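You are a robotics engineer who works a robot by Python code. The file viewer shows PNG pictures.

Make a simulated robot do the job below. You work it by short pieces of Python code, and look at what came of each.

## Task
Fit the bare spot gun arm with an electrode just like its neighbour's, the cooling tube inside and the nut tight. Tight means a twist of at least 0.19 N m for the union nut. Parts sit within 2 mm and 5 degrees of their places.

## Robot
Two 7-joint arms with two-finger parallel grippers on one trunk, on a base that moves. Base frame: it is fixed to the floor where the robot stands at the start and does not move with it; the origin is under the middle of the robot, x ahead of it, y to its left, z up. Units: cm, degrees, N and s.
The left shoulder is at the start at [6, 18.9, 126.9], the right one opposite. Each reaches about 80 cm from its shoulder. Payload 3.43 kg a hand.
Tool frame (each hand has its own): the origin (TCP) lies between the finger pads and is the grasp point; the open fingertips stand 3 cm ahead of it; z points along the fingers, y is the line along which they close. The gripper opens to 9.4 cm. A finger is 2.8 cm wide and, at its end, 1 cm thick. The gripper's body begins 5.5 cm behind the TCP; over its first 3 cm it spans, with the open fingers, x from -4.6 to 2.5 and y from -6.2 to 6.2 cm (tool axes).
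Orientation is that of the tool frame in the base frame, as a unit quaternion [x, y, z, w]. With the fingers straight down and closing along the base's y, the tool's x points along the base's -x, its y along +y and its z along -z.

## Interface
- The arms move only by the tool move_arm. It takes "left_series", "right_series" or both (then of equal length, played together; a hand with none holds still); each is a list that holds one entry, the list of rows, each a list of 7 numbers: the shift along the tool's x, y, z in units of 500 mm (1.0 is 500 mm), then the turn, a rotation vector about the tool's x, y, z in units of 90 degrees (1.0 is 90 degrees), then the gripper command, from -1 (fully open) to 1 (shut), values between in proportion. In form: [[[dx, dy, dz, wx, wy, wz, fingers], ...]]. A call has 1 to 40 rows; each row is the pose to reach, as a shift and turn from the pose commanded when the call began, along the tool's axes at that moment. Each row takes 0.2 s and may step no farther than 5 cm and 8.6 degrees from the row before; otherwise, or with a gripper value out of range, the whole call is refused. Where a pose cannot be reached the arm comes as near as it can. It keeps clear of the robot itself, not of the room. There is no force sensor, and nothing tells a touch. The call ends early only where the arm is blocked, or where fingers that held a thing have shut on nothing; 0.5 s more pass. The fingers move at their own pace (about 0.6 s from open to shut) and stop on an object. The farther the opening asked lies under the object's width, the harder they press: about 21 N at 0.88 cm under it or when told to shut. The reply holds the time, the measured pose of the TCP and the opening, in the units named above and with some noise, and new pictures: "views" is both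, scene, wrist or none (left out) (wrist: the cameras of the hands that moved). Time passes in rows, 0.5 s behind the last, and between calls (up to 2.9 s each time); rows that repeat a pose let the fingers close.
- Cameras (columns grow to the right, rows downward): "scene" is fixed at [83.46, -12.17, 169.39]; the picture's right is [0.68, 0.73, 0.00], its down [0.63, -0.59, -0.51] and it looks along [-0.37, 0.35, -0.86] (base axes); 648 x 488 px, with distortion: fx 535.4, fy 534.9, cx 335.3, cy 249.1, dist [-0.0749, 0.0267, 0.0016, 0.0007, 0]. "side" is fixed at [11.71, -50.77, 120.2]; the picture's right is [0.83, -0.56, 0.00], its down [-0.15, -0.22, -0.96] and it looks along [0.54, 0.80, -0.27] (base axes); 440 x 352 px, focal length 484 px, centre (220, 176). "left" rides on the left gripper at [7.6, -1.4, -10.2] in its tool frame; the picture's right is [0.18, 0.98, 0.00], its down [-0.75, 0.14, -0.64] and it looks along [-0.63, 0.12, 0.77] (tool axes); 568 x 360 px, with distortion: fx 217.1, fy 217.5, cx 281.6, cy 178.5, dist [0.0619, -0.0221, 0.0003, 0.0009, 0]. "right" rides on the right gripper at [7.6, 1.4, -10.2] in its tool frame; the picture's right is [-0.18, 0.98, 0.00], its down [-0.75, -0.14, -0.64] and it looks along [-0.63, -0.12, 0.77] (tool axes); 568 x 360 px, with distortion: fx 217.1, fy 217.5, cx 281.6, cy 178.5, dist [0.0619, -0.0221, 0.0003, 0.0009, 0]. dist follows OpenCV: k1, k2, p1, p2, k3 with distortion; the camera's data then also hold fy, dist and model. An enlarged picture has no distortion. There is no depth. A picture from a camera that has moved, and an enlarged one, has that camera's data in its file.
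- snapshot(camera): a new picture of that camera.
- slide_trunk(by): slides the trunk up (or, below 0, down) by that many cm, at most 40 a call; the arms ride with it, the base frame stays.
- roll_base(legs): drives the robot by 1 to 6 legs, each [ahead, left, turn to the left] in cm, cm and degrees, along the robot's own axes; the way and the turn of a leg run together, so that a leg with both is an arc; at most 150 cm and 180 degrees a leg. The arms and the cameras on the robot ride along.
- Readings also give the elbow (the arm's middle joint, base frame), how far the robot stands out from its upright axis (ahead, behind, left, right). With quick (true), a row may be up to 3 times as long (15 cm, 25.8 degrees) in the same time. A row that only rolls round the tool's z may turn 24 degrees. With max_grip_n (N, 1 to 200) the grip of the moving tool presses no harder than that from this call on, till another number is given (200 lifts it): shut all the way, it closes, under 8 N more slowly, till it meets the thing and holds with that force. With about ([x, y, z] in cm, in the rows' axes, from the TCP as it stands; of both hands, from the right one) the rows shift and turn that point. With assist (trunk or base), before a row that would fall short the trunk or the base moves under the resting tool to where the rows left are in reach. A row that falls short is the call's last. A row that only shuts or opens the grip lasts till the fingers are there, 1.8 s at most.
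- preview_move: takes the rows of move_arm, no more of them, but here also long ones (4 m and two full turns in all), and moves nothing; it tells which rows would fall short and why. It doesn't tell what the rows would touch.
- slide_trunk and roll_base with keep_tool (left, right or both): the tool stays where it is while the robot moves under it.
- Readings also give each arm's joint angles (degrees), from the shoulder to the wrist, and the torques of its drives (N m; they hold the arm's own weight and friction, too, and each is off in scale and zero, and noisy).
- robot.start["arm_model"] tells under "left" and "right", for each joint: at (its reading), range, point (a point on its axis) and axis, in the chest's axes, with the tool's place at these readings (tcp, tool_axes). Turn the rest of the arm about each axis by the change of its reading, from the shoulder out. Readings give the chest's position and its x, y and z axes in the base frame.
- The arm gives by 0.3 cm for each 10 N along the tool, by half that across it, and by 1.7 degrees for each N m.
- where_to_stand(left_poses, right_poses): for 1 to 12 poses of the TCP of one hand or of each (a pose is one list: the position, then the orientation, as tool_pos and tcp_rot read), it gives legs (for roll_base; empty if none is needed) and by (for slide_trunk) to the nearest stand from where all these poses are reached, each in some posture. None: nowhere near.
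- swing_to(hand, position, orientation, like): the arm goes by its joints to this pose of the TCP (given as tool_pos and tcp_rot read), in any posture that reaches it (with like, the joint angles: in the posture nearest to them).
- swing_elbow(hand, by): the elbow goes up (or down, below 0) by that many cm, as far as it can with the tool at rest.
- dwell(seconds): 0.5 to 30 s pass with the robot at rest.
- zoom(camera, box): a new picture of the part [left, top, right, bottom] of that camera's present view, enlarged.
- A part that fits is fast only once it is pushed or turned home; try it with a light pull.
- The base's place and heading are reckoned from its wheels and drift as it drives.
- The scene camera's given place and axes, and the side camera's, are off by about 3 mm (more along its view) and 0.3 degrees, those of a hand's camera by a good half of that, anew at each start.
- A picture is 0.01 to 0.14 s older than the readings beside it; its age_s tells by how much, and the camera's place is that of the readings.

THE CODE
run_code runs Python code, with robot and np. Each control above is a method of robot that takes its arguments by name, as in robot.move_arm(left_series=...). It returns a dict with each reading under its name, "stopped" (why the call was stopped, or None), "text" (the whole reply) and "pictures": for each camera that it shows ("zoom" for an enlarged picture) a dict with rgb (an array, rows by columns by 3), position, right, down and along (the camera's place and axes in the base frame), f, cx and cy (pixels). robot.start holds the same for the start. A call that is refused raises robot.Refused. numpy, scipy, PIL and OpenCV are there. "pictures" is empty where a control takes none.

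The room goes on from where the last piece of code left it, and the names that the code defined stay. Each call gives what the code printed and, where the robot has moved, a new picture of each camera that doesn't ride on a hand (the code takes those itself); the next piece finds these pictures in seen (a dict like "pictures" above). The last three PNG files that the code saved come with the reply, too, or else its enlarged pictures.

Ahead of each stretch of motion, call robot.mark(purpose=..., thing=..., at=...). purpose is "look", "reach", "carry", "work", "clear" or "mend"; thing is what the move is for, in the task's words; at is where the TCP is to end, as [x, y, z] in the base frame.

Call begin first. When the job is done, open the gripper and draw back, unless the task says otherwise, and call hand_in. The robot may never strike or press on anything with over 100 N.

Request:
begin()

```text
The code runs in /workdir/runs/start0.
t: 0.0
left_tool_pos: [42.51, 32.71, 117.4]
left_tcp_rot: [0.0, 1.0, 0.0, 0.001]
left_opening: 9.41
left_joint angles: [20.7, 21.7, 7.2, 104.0, -0.1, 47.0, -20.6]
left_joint torques: [-0.04, -13.63, -11.97, -4.65, -0.15, 0.05, -0.03]
left_elbow: [21.37, 24.72, 153.71]
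right_tool_pos: [34.7, -4.25, 119.07]
right_tcp_rot: [0.0, 1.0, 0.0, -0.001]
right_opening: 9.4
right_joint angles: [-26.8, 7.3, 12.5, 115.9, 0.0, 44.4, 26.8]
right_joint torques: [0.22, -10.05, -5.78, -2.15, 0.0, 0.02, -0.1]
right_elbow: [15.45, -14.2, 156.65]
trunk travel left (down, up): [-84.1, 14.9]
robot x, y, heading: [0.14, -0.01, -0.2]
stands out: [47.6, 23.0, 38.9, 27.6]
chest position: [0.12, 0.05, 126.99]
chest axes: [[1.0, 0.0, -0.0013], [0.0, 1.0, -0.0007], [0.0013, 0.0007, 1.0]]
at 0 s; pictures: scene, side
```

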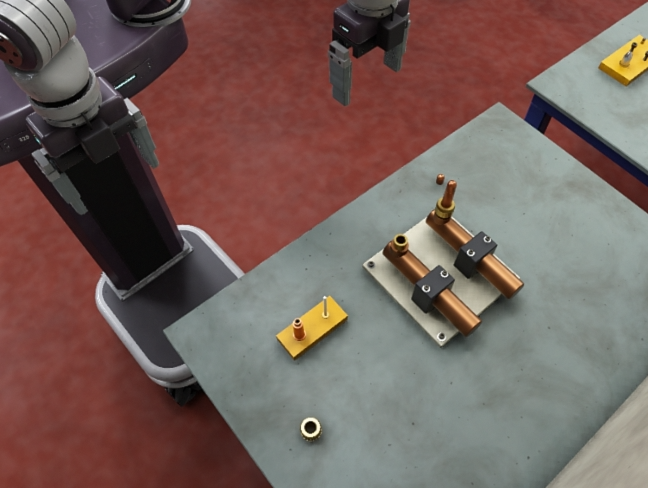

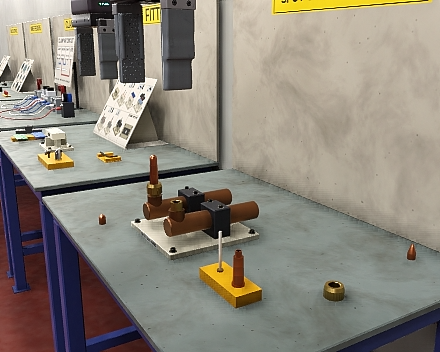

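```python
from PIL import Image
import cv2
print(robot.start.keys())
print(robot.start['arm_model'])
def save(p,name): Image.fromarray(np.asarray(p['rgb']).astype(np.uint8)).save(name)
Z={}
def zoom(cam,box,name):
    r=robot.zoom(camera=cam,box=box); p=r['pictures']['zoom']; Z[name]=p; save(p,name+'.png'); 
    print(name,{k:(np.round(v,4).tolist() if not isinstance(v,str) else v) for k,v in p.items() if k!='rgb'},p['rgb'].shape)
    return p
zoom('scene',[370,160,490,270],'a1')
zoom('side',[125,145,225,245],'a2')
zoom('side',[190,222,280,312],'a3')
for k,p in robot.start['pictures'].items(): print(k,{a:b for a,b in p.items() if a!='rgb'})
```

```text
dict_keys(['stopped', 'text', 't', 'left_tool_pos', 'left_tcp_rot', 'left_opening', 'left_joint angles', 'left_joint torques', 'left_elbow', 'right_tool_pos', 'right_tcp_rot', 'right_opening', 'right_joint angles', 'right_joint torques', 'right_elbow', 'trunk travel left (down, up)', 'robot x, y, heading', 'stands out', 'chest position', 'chest axes', 'pictures', 'arm_model'])
{'left': {'at': [20.66, 21.67, 7.2, 103.99, -0.05, 47.04, -20.61], 'range': [[-129.0, 129.0], [-18.0, 155.0], [-26.0, 95.0], [2.0, 147.0], [-164.0, 164.0], [-115.0, 55.0], [-172.0, 172.0]], 'point': [[5.85, 18.8, -9.94], [5.84, 18.79, 0.06], [11.31, 20.85, 14.82], [21.31, 24.61, 27.07], [29.46, 27.69, 23.73], [42.09, 32.45, 11.24], [42.11, 32.47, 4.24]], 'axis': [[-0.0013, -0.0007, 1.0], [-0.3528, 0.9357, 0.0003], [-0.3528, 0.9357, 0.0003], [-0.3528, 0.9357, 0.0003], [-0.6867, -0.2591, 0.6792], [-0.3522, 0.9359, 0.0009], [-0.0026, -0.002, 1.0]], 'slides': [False, False, False, False, False, False, False], 'tcp': [42.14, 32.49, -9.26], 'tool_axes': [[-1.0, -0.0003, -0.0026], [-0.0003, 1.0, 0.002], [0.0026, 0.002, -1.0]]}, 'right': {'at': [-26.81, 7.29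, 12.46, 115.87, -0.01, 44.37, 26.82], 'range': [[-129.0, 129.0], [-18.0, 155.0], [-26.0, 95.0], [2.0, 147.0], [-164.0, 164.0], [-115.0, 55.0], [-172.0, 172.0]], 'point': [[5.85, -18.97, -9.97], [5.84, -18.98, 0.03], [7.62, -18.08, 15.78], [15.3, -14.2, 29.57], [22.92, -10.35, 25.82], [34.42, -4.53, 12.69], [34.43, -4.53, 5.69]], 'axis': [[0.0013, 0.0007, -1.0], [-0.4511, 0.8925, 0.0001], [-0.4511, 0.8925, 0.0001], [-0.4511, 0.8925, 0.0001], [0.6251, 0.316, -0.7137], [-0.4512, 0.8924, 0.0], [0.0015, 0.0007, -1.0]], 'slides': [False, False, False, False, False, False, False], 'tcp': [34.45, -4.52, -7.81], 'tool_axes': [[-1.0, 0.0, -0.0015], [0.0, 1.0, 0.0007], [0.0015, 0.0007, -1.0]]}}
a1 {'position': [83.46, -12.17, 169.39], 'right': [0.6812, 0.7321, 0.0], 'down': [0.6302, -0.5864, -0.5089], 'along': [-0.3725, 0.3466, -0.8608], 'f': 2352.6, 'cx': -94.9, 'cy': 395.4, 'age_s': 0.109} (488, 648, 3)
a2 {'position': [11.71, -50.77, 120.2], 'right': [0.8265, -0.5629, 0.0], 'down': [-0.1492, -0.2191, -0.9642], 'along': [0.5427, 0.797, -0.2651], 'f': 1702.1, 'cx': 378.4, 'cy': 109.1, 'age_s': 0.112} (352, 440, 3)
a3 {'position': [11.71, -50.77, 120.2], 'right': [0.8265, -0.5629, 0.0], 'down': [-0.1492, -0.2191, -0.9642], 'along': [0.5427, 0.797, -0.2651], 'f': 1891.2, 'cx': 161.3, 'cy': -179.9, 'age_s': 0.112} (352, 440, 3)
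scene {'position': array([ 83.46, -12.17, 169.39]), 'right': array([0.6812, 0.7321, 0.    ]), 'down': array([ 0.6302, -0.5864, -0.5089]), 'along': array([-0.3725,  0.3466, -0.8608]), 'f': 535.4, 'cx': 335.3, 'cy': 249.1, 'fy': 534.9, 'dist': array([-0.0749,  0.0267,  0.0016,  0.0007,  0.    ]), 'model': 'radial', 'age_s': 0.109}
right {'position': array([ 27.18,  -2.92, 129.3 ]), 'right': array([ 1.842e-01,  9.829e-01, -5.000e-04]), 'down': array([ 0.7541, -0.141 ,  0.6414]), 'along': array([ 0.6304, -0.1185, -0.7672]), 'f': 217.1, 'cx': 281.6, 'cy': 178.5, 'fy': 217.5, 'dist': array([ 0.0619, -0.0221,  0.0003,  0.0009,  0.    ]), 'model': 'radial', 'age_s': 0.042}
left {'position': array([ 34.76,  31.22, 127.6 ]), 'right': array([-1.836e-01,  9.830e-01,  9.000e-04]), 'down': array([0.753 , 0.14  , 0.6431]), 'along': array([ 0.632 ,  0.1187, -0.7659]), 'f': 217.1, 'cx': 281.6, 'cy': 178.5, 'fy': 217.5, 'dist': array([ 0.0619, -0.0221,  0.0003,  0.0009,  0.    ]), 'model': 'radial', 'age_s': 0.027}
side {'position': array([ 11.71, -50.77, 120.2 ]), 'right': array([ 0.8265, -0.5629,  0.    ]), 'down': array([-0.1492, -0.2191, -0.9642]), 'along': array([ 0.5427,  0.797 , -0.2651]), 'f': 483.6, 'cx': 220.0, 'cy': 176.0, 'age_s': 0.112}
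at 0 s; pictures: a1.png, a2.png, a3.png
```

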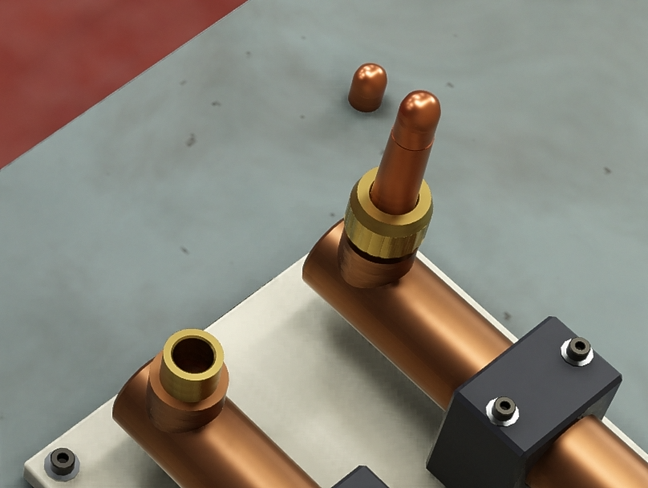

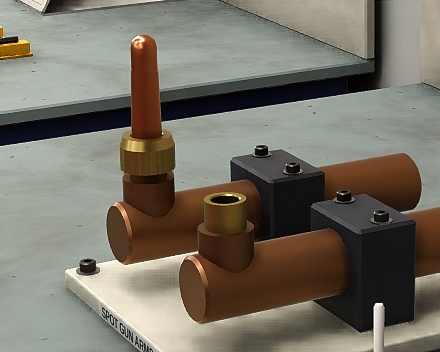

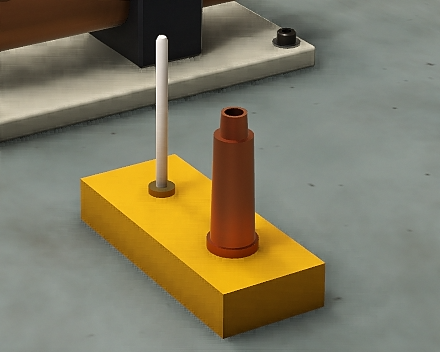

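```python
def montage(names,out,cols=None):
    ims=[np.asarray(Z[n]['rgb']).astype(np.uint8) for n in names]
    h=max(i.shape[0] for i in ims); w=max(i.shape[1] for i in ims)
    cols=cols or len(ims); rows=(len(ims)+cols-1)//cols
    M=np.zeros((rows*h,cols*w,3),np.uint8)
    for k,i in enumerate(ims): M[(k//cols)*h:(k//cols)*h+i.shape[0],(k%cols)*w:(k%cols)*w+i.shape[1]]=i
    Image.fromarray(M).save(out)
def zoom(cam,box,name,sv=False,pr=False):
    r=robot.zoom(camera=cam,box=box); p=r['pictures']['zoom']; Z[name]=p
    if sv: save(p,name+'.png')
    if pr: print(name,{k:(np.round(v,4).tolist() if not isinstance(v,str) else v) for k,v in p.items() if k!='rgb'},p['rgb'].shape)
    return p
zoom('side',[75,195,135,243],'b1')
zoom('side',[305,265,365,313],'b2')
zoom('side',[380,226,440,274],'b3')
zoom('side',[125,148,185,196],'b4')
montage(['b1','b2','b3','b4'],'m1.png',2)
zoom('scene',[265,285,365,360],'c1')
zoom('scene',[270,400,350,460],'c2')
montage(['c1','c2'],'m2.png')
for c in ['left','right']:
    Z[c]=robot.snapshot(camera=c)['pictures'][c]
montage(['left','right'],'m3.png')
```

```text
at 0 s; pictures: m1.png, m2.png, m3.png
```

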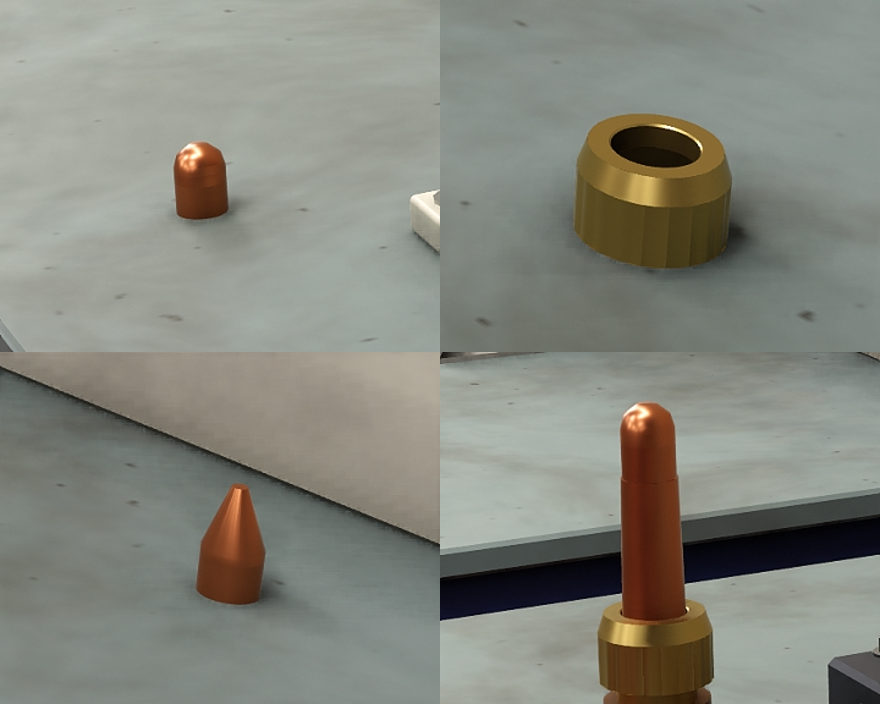

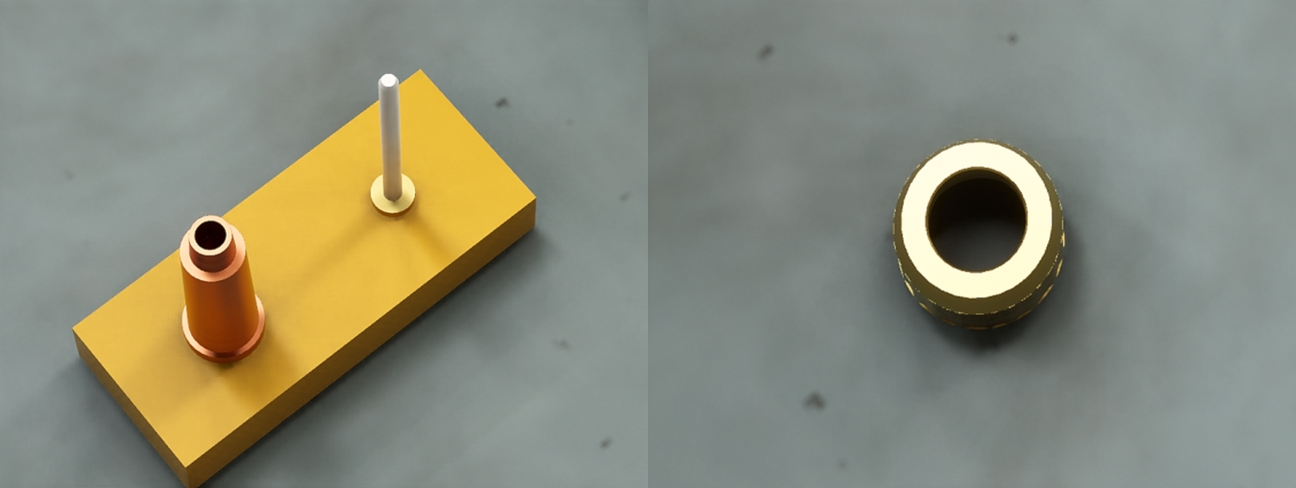

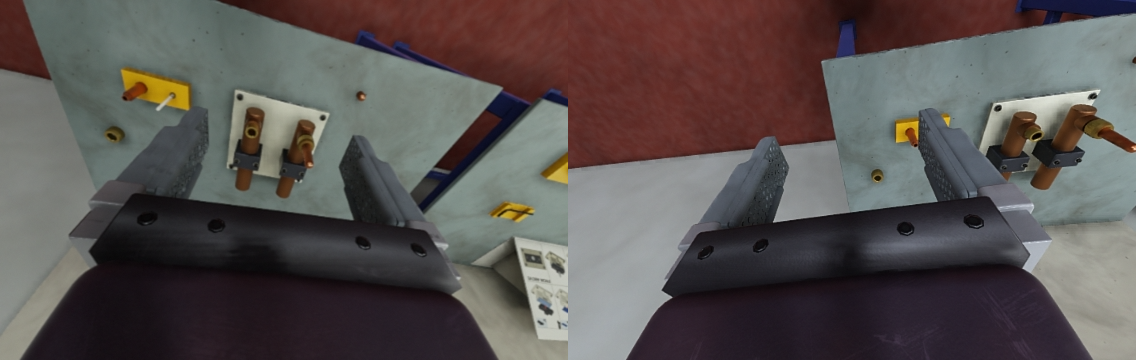

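```python
def ray(p,u,v):
    f=p['f']; fy=p.get('fy',f)
    x=(u-p['cx'])/f; y=(v-p['cy'])/fy
    if 'dist' in p and p['dist'] is not None:
        K=np.array([[f,0,p['cx']],[0,fy,p['cy']],[0,0,1]])
        x,y=cv2.undistortPoints(np.array([[[u,v]]],float),K,np.array(p['dist'],float))[0,0]
    d=np.array(p['right'])*x+np.array(p['down'])*y+np.array(p['along'])
    return np.array(p['position'],float),d/np.linalg.norm(d)
def tri(*obs):
    A=np.zeros((3,3));b=np.zeros(3);R=[]
    for n,u,v in obs:
        o,d=ray(Z[n],u,v); M=np.eye(3)-np.outer(d,d); A+=M;b+=M@o;R.append((o,M))
    X=np.linalg.solve(A,b)
    return np.round(X,2),[round(float(np.linalg.norm(M@(X-o))),2) for o,M in R]
def onz(n,u,v,z):
    o,d=ray(Z[n],u,v); return o+d*(z-o[2])/d[2]
def proj(p,X):
    X=np.atleast_2d(np.array(X,float))-np.array(p['position'])
    x=X@np.array(p['right']);y=X@np.array(p['down']);z=X@np.array(p['along'])
    x=x/z;y=y/z
    if 'dist' in p and p['dist'] is not None:
        k1,k2,p1,p2,k3=p['dist'];r2=x*x+y*y;c=1+k1*r2+k2*r2**2+k3*r2**3
        x,y=x*c+2*p1*x*y+p2*(r2+2*x*x),y*c+p1*(r2+2*y*y)+2*p2*x*y
    return np.stack([p['f']*x+p['cx'],p.get('fy',p['f'])*y+p['cy']],1)
print('socket top',tri(('a1',193,353),('a2',225.5,199)))
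print('nb cap top',tri(('a1',422,98),('a2',144,36)))
print('tube top',tri(('c1',388.5,79),('a3',162,37)))
print('tube collar top',tri(('c1',392.5,192),('a3',162,186)))
print('shank top',tri(('c1',210,235),('a3',234,112)))
print('shank flange',tri(('c1',223,322),('a3',233,239)))
print('holder corner',tri(('c1',188,467),('a3',325,263)),tri(('c1',73,329),('a3',223,293)),tri(('c1',421,69),('a3',80,178)),tri(('c1',536,198),('a3',176,154)))
print('nut top',tri(('c2',976.5-648,219),('b2',656-440,146)))
print('cap top',tri(('a1',371,68),('b1',198,143)))
zoom('scene',[380,225,424,258],'d1');zoom('scene',[420,168,476,230],'d2');zoom('scene',[305,290,345,320],'d3');zoom('scene',[278,312,322,345],'d4')
montage(['d1','d2','d3','d4'],'m1.png',2)
zoom('side',[160,192,195,220],'e1');zoom('side',[134,175,174,207],'e2');zoom('side',[190,228,250,276],'e3');zoom('side',[210,247,265,291],'e4')
montage(['e1','e2','e3','e4'],'m2.png',2)
zoom('side',[85,70,175,150],'f1');zoom('side',[260,0,440,60],'f2');montage(['f1','f2'],'m3.png')
```

```text
socket top (array([55.63, 29.28, 90.08]), [0.19, 0.19])
nb cap top (array([56.31, 40.22, 97.34]), [0.24, 0.24])
tube top (array([54.59, 12.35, 89.57]), [0.13, 0.13])
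tube collar top (array([54.59, 12.33, 82.51]), [0.11, 0.11])
shank top (array([54.23,  6.55, 88.28]), [0.09, 0.09])
shank flange (array([54.26,  6.52, 82.54]), [0.07, 0.07])
holder corner (array([56.55,  3.28, 82.19]), [0.07, 0.07]) (array([51.58,  3.52, 82.28]), [0.05, 0.05]) (array([52.3 , 15.49, 82.25]), [0.11, 0.11]) (array([57.29, 15.15, 82.23]), [0.12, 0.12])
nut top (array([67.15, -2.4 , 82.26]), [0.02, 0.02])
cap top (array([47.92, 50.62, 82.58]), [0.23, 0.23])
at 0 s; pictures: m1.png, m2.png, m3.png
```

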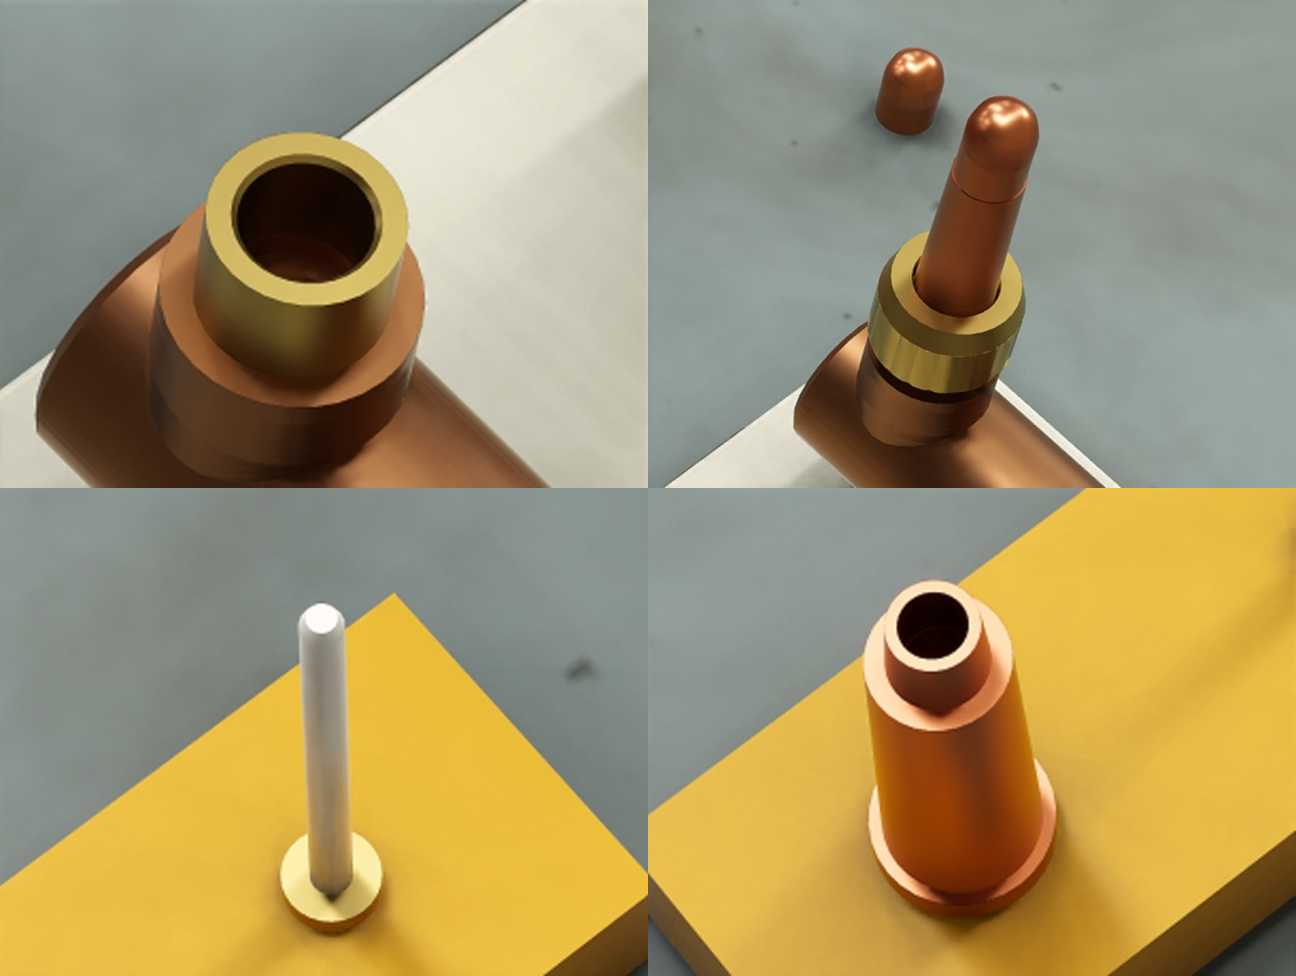

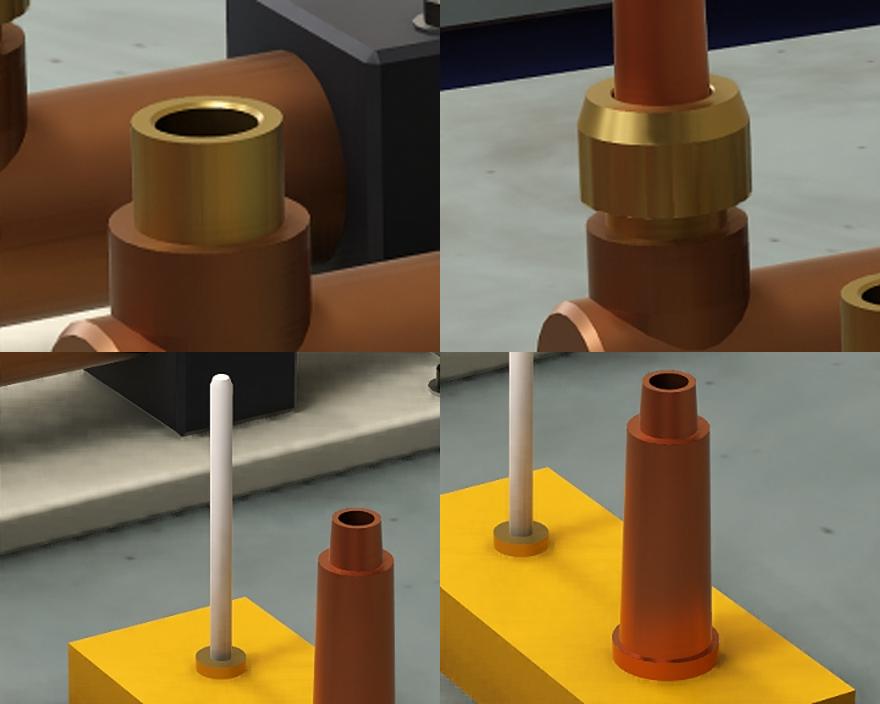

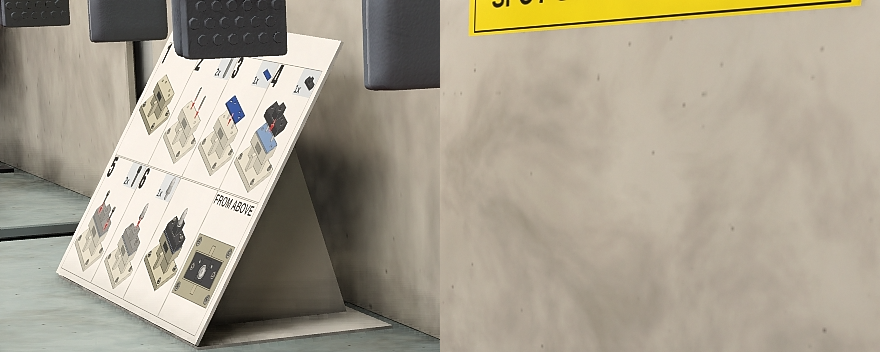

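```python
from scipy.spatial.transform import Rotation as Rot
Z['scene']=robot.start['pictures']['scene'];Z['side']=robot.start['pictures']['side']
print('table corners',onz('scene',164,329,80.2),onz('scene',499,103,80.2),tri(('scene',499,103),('side',42,197)))
print('holder bottom',tri(('c1',536,228),('a3',176,200)), onz('a3',223,338,80.2))
print('pointed cap',onz('b3',229,590-352,80.2))
print('block',onz('a2',311,205,89),onz('a2',360,232,89),onz('a2',416,224,89))
for z in (15,25,30): print('base edge',z,onz('scene',243,275,z),onz('scene',200,227,z),onz('scene',97,290,z),onz('scene',165,385,z),onz('scene',195,378,z))
def Q(yaw): return (Rot.from_euler('z',yaw,degrees=True)*Rot.from_quat([0,1,0,0])).as_quat().tolist()
P=[[54.6,12.3,89]+Q(0),[54.25,6.5,87]+Q(0),[67.15,-2.4,83.5]+Q(0),[47.9,50.6,83.5]+Q(0),[55.6,29.3,92]+Q(0),[55.6,29.3,106]+Q(0)]
print(robot.where_to_stand(left_poses=P)['text'])
print(robot.where_to_stand(left_poses=P[:2]+P[3:])['text'])
print(robot.where_to_stand(left_poses=P[:2]+P[3:],right_poses=[P[2],P[4],P[5]])['text'])
zoom('scene',[70,200,330,420],'g1');zoom('side',[0,190,200,352],'g2');zoom('right',[220,0,400,115],'g3');zoom('left',[200,60,400,200],'g4')
montage(['g1','g2','g3','g4'],'m1.png',2)
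```

```text
table corners [ 36.11234968 -10.08734942  80.2       ] [41.81298716 78.96323906 80.2       ] (array([41.9 , 78.85, 80.25]), [0.06, 0.06])
holder bottom (array([57.29, 15.22, 79.9 ]), [0.17, 0.17]) [51.68451066  3.55443061 80.2       ]
pointed cap [90.31818791 -0.7570346  80.2       ]
block [60.700686   28.04875846 89.        ] [60.45929489 22.61272993 89.        ] [63.76408094 21.96725321 89.        ]
base edge 15 [ 3.31029231 21.24171971 15.        ] [-21.69290948  21.8458233   15.        ] [-24.88829491 -17.2509733   15.        ] [ 16.50405888 -18.34332814  15.        ] [ 20.79377975 -10.51696817  15.        ]
base edge 25 [ 8.50167178 19.07760806 25.        ] [-14.88204676  19.64258324  25.        ] [-17.87046377 -16.9218734   25.        ] [ 20.84086445 -17.94347529  25.        ] [ 24.85273566 -10.62403675  25.        ]
base edge 30 [11.09736152 17.99555224 30.        ] [-11.4766154   18.54096321  30.        ] [-14.36154821 -16.75732345  30.        ] [ 23.00926723 -17.74354887  30.        ] [ 26.88221361 -10.67757104  30.        ]
legs: [[7.5, 0.0, 0.0], [0.0, 0.0, -30.0]]
by: -10.0
legs: [[7.5, 0.0, 0.0]]
by: -10.0
legs: None
by: None
at 0 s; pictures: scene, side, m1.png
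```

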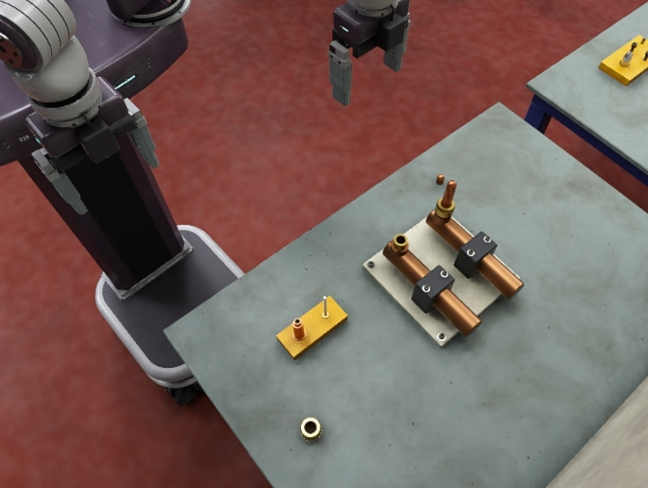

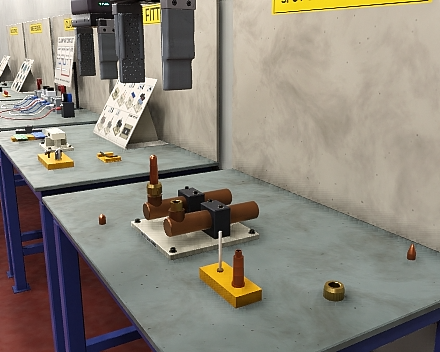

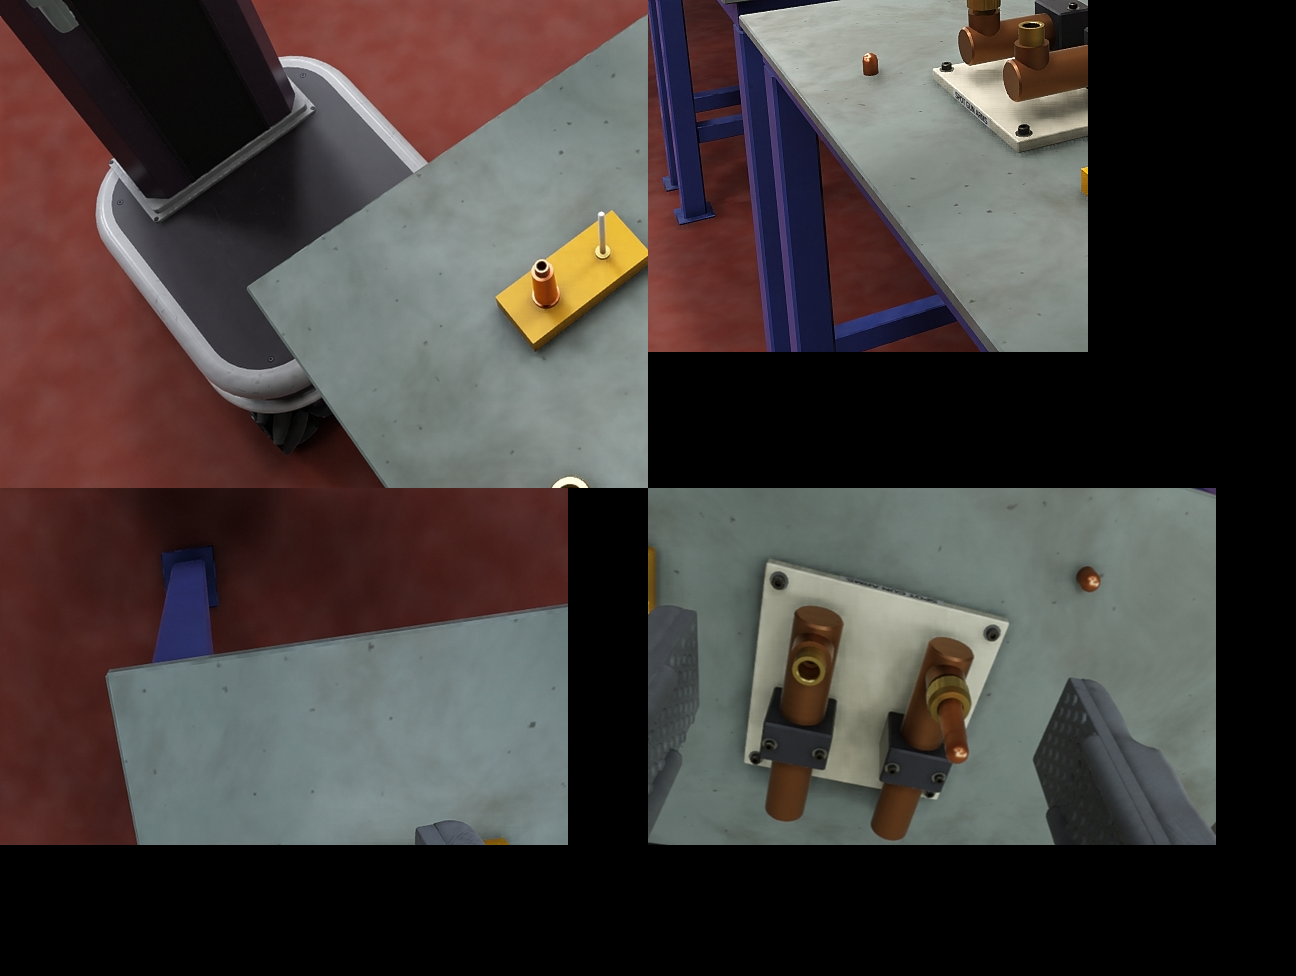

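```python
print('foot',onz('g3',161,552-488,0),onz('g3',214,546-488,0),onz('g3',217,604-488,0))
r=robot.snapshot(camera='right'); print(r.keys(), r['text'])
for c in ['right','left']:
    A=np.array([np.r_[p['position'],p['right'],p['along']] for p in [robot.snapshot(camera=c)['pictures'][c] for i in range(8)]])
    print(A.mean(0).round(4),A.std(0).round(4))
def sh(p,d): return [p[0]-d[0],p[1]-d[1]]+p[2:]
for d in [(10,25),(11,26),(12,26),(13,27)]:
    print(d,robot.where_to_stand(right_poses=[sh(p,d) for p in P[:3]+P[4:]])['text'],robot.where_to_stand(left_poses=[sh(p,d) for p in P[3:]])['text'])
```

```text
foot [ 36.60630079 -10.15011541   0.        ] [37.35669339 -2.10086305  0.        ] [44.83244217 -2.89147172  0.        ]
dict_keys(['stopped', 'text', 'taken', 'pictures']) taken
[ 2.718e+01 -2.920e+00  1.293e+02  1.842e-01  9.829e-01 -5.000e-04
  6.304e-01 -1.185e-01 -7.672e-01] [0. 0. 0. 0. 0. 0. 0. 0. 0.]
[ 3.476e+01  3.122e+01  1.276e+02 -1.836e-01  9.830e-01  9.000e-04
  6.320e-01  1.187e-01 -7.659e-01] [0. 0. 0. 0. 0. 0. 0. 0. 0.]
(10, 25) legs: [[7.5, 0.0, 0.0]]
by: -10.0 legs: []
by: 0.0
(11, 26) legs: [[7.5, 0.0, 0.0]]
by: -10.0 legs: []
by: 0.0
(12, 26) legs: [[7.5, -7.5, 0.0]]
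by: 0.0 legs: []
by: 0.0
(13, 27) legs: [[7.5, 0.0, 0.0]]
by: 0.0 legs: []
by: -10.0
at 0 s; pictures: scene, side
```

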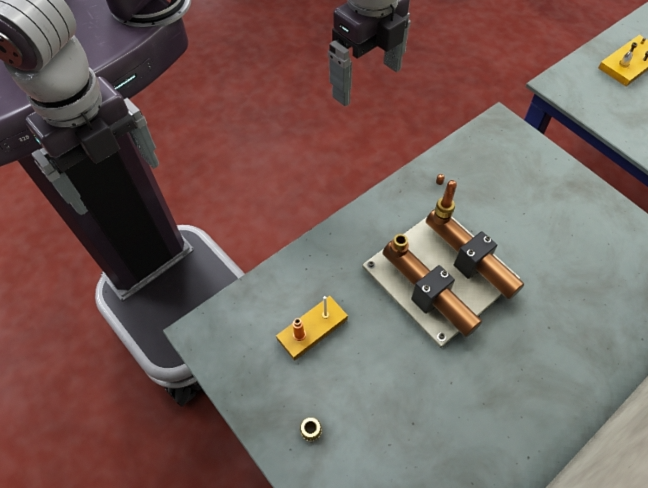

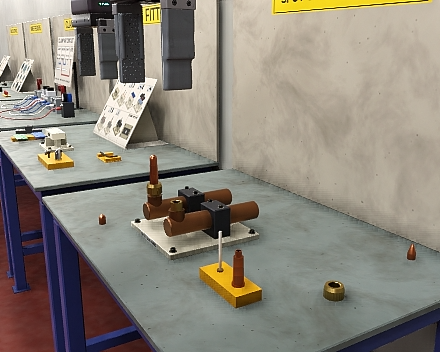

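```python
def rows_for(p0,R0,poses):
    out=[]
    for p,R,g in poses:
        d=R0.inv().apply(np.array(p)-p0)/50; w=np.degrees((R0.inv()*R).as_rotvec())/90
        out.append([*map(float,d),*map(float,w),float(g)])
    return out
def RY(yaw): return Rot.from_quat(Q(yaw))
for d in [(11,26),(14,26),(16,26)]:
    print(d)
    for p in P[:3]+P[4:]+[[55.6,29.3,102]+Q(0)]:
        print('  ',p[:3],robot.where_to_stand(right_poses=[sh(p,d)])['text'].replace('\n',' '))
    p0=np.array(robot.start['right_tool_pos'])
    pts=[[54.6,12.3,95],[54.6,12.3,89],[54.6,12.3,102],[55.6,29.3,104],[55.6,29.3,94],[55.6,29.3,104],[54.25,6.5,87],[67.15,-2.4,92],[67.15,-2.4,83.3]]
    print(robot.preview_move(right_series=[rows_for(p0,RY(0),[(sh(p,d),RY(0),-1) for p in pts])])['text'])
```

```text
(11, 26)
   [54.6, 12.3, 89] legs: [] by: 0.0
   [54.25, 6.5, 87] legs: [] by: 0.0
   [67.15, -2.4, 83.5] legs: [[7.5, 0.0, 0.0]] by: -10.0
   [55.6, 29.3, 92] legs: [] by: 0.0
   [55.6, 29.3, 106] legs: [] by: 0.0
   [55.6, 29.3, 102] legs: [] by: 0.0
every row is in reach
(14, 26)
   [54.6, 12.3, 89] legs: [] by: 0.0
   [54.25, 6.5, 87] legs: [] by: 0.0
   [67.15, -2.4, 83.5] legs: [[7.5, 0.0, 0.0]] by: 0.0
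   [55.6, 29.3, 92] legs: [] by: 0.0
   [55.6, 29.3, 106] legs: [] by: 0.0
   [55.6, 29.3, 102] legs: [] by: 0.0
every row is in reach
(16, 26)
   [54.6, 12.3, 89] legs: [] by: 0.0
   [54.25, 6.5, 87] legs: [] by: 0.0
   [67.15, -2.4, 83.5] legs: [[7.5, 0.0, 0.0]] by: 0.0
   [55.6, 29.3, 92] legs: [] by: 0.0
   [55.6, 29.3, 106] legs: [] by: 0.0
   [55.6, 29.3, 102] legs: [] by: 0.0
every row is in reach
at 0 s; pictures: scene, side
```

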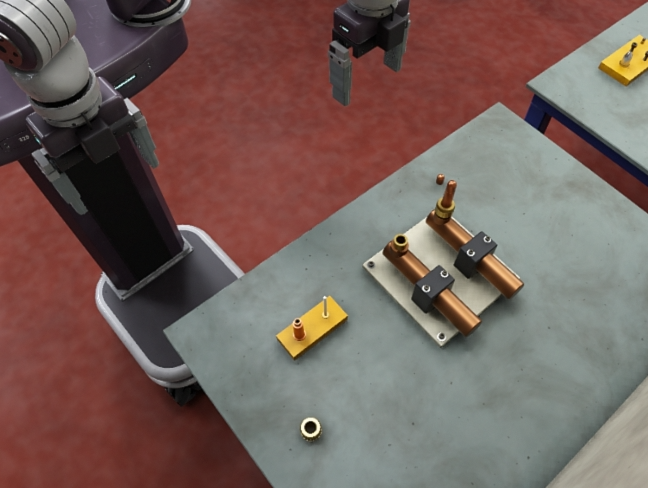

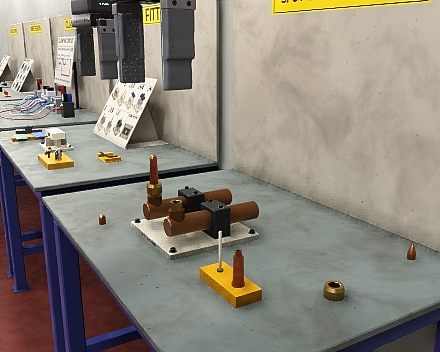

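```python
robot.mark(purpose='reach',thing='cooling tube',at=[46.7,20.7,119.1])
LOG=[]
r=robot.roll_base(legs=[[12,25,0]]); LOG.append(r); print(r['text'])
for c in ['left','right']:
    Z[c]=robot.snapshot(camera=c)['pictures'][c]; print({a:b for a,b in Z[c].items() if a!='rgb'})
montage(['left','right'],'m3.png')
```

```text
t: 2.6
left_tool_pos: [54.79, 57.48, 117.52]
left_tcp_rot: [0.002, 1.0, 0.0, 0.001]
left_opening: 9.41
left_joint angles: [20.7, 21.7, 7.2, 104.0, 0.0, 47.1, -20.7]
left_joint torques: [-0.58, -14.08, -11.86, -4.12, -0.13, 0.05, 0.03]
left_elbow: [34.08, 49.72, 153.82]
right_tool_pos: [46.94, 20.57, 119.03]
right_tcp_rot: [0.002, 1.0, -0.001, -0.001]
right_opening: 9.4
right_joint angles: [-26.9, 7.3, 12.5, 115.9, -0.1, 44.4, 26.9]
right_joint torques: [0.08, -10.17, -5.74, -2.18, -0.03, -0.01, -0.16]
right_elbow: [27.54, 11.01, 156.63]
trunk travel left (down, up): [-84.1, 14.9]
robot x, y, heading: [12.7, 24.85, -0.2]
stands out: [47.5, 26.2, 38.9, 27.6]
chest position: [12.51, 25.24, 126.81]
chest axes: [[1.0, -0.0039, -0.0011], [0.0039, 1.0, -0.0007], [0.0011, 0.0007, 1.0]]
{'position': array([ 47.06,  56.08, 127.71]), 'right': array([-1.801e-01,  9.837e-01,  7.000e-04]), 'down': array([0.7543, 0.1376, 0.6419]), 'along': array([ 0.6314,  0.1162, -0.7667]), 'f': 217.1, 'cx': 281.6, 'cy': 178.5, 'fy': 217.5, 'dist': array([ 0.0619, -0.0221,  0.0003,  0.0009,  0.    ]), 'model': 'radial', 'age_s': 0.049}
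{'position': array([ 39.33,  21.97, 129.36]), 'right': array([ 0.1878,  0.9822, -0.0023]), 'down': array([ 0.755 , -0.1429,  0.64  ]), 'along': array([ 0.6283, -0.122 , -0.7684]), 'f': 217.1, 'cx': 281.6, 'cy': 178.5, 'fy': 217.5, 'dist': array([ 0.0619, -0.0221,  0.0003,  0.0009,  0.    ]), 'model': 'radial', 'age_s': 0.031}
at 3 s; pictures: scene, side, m3.png
```

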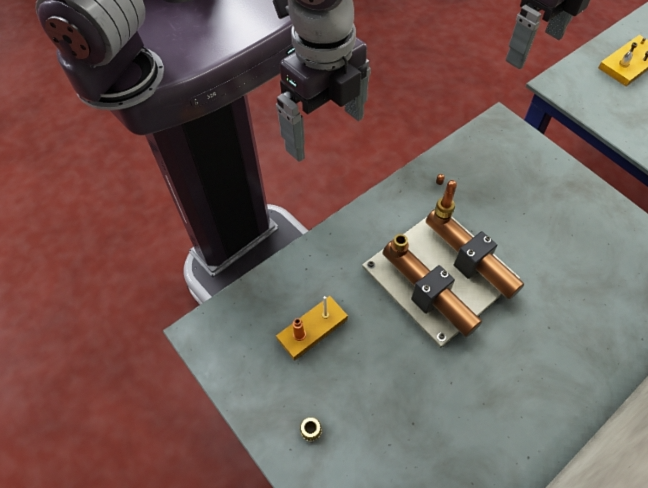

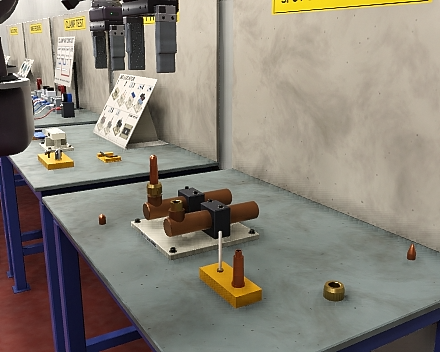

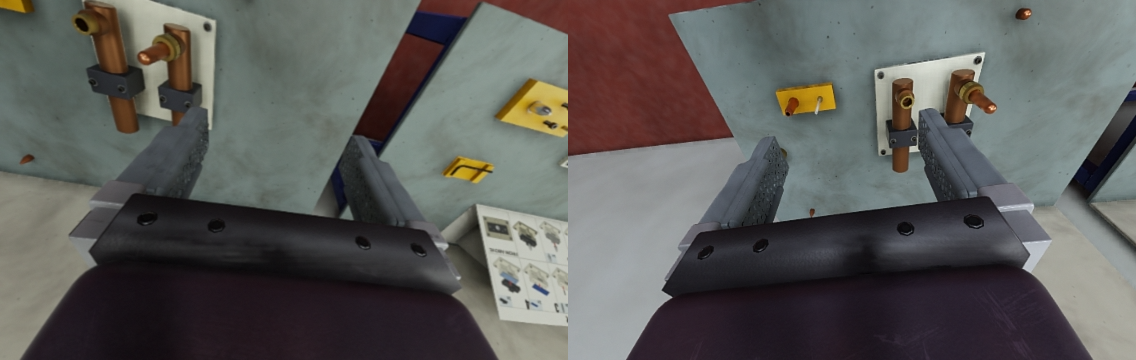

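```python
def zat(cam,X,w,name,pose=None):
    p=robot.snapshot(camera=cam)['pictures'][cam] if cam in('left','right') else Z[cam]
    H,W=p['rgb'].shape[:2]; u,v=proj(p,X)[0]; h=w*H/W
    l=int(round(min(max(u-w/2,0),W-w))); t=int(round(min(max(v-h/2,0),H-h)))
    return zoom(cam,[l,t,l+int(w),min(H,t+int(h))],name)
zoom('scene',[264,120,324,165],'h1');zoom('scene',[328,82,388,127],'h2')
zoom('side',[118,28,182,79],'h3');zoom('side',[86,32,136,72],'h4')
montage(['h1','h2','h3','h4'],'m1.png',2)
zoom('right',[160,125,250,182],'i1');zoom('right',[325,98,415,155],'i2');zoom('right',[193,72,283,129],'i3');zoom('right',[298,60,388,117],'i4')
montage(['i1','i2','i3','i4'],'m2.png',2)
print({a:b for a,b in Z['i1'].items() if a!='rgb'})
```

```text
{'position': array([ 39.33,  21.97, 129.36]), 'right': array([ 0.1878,  0.9822, -0.0023]), 'down': array([ 0.755 , -0.1429,  0.64  ]), 'along': array([ 0.6283, -0.122 , -0.7684]), 'f': 1369.8, 'cx': 761.1, 'cy': 335.4, 'age_s': 0.031}
at 3 s; pictures: m1.png, m2.png
```

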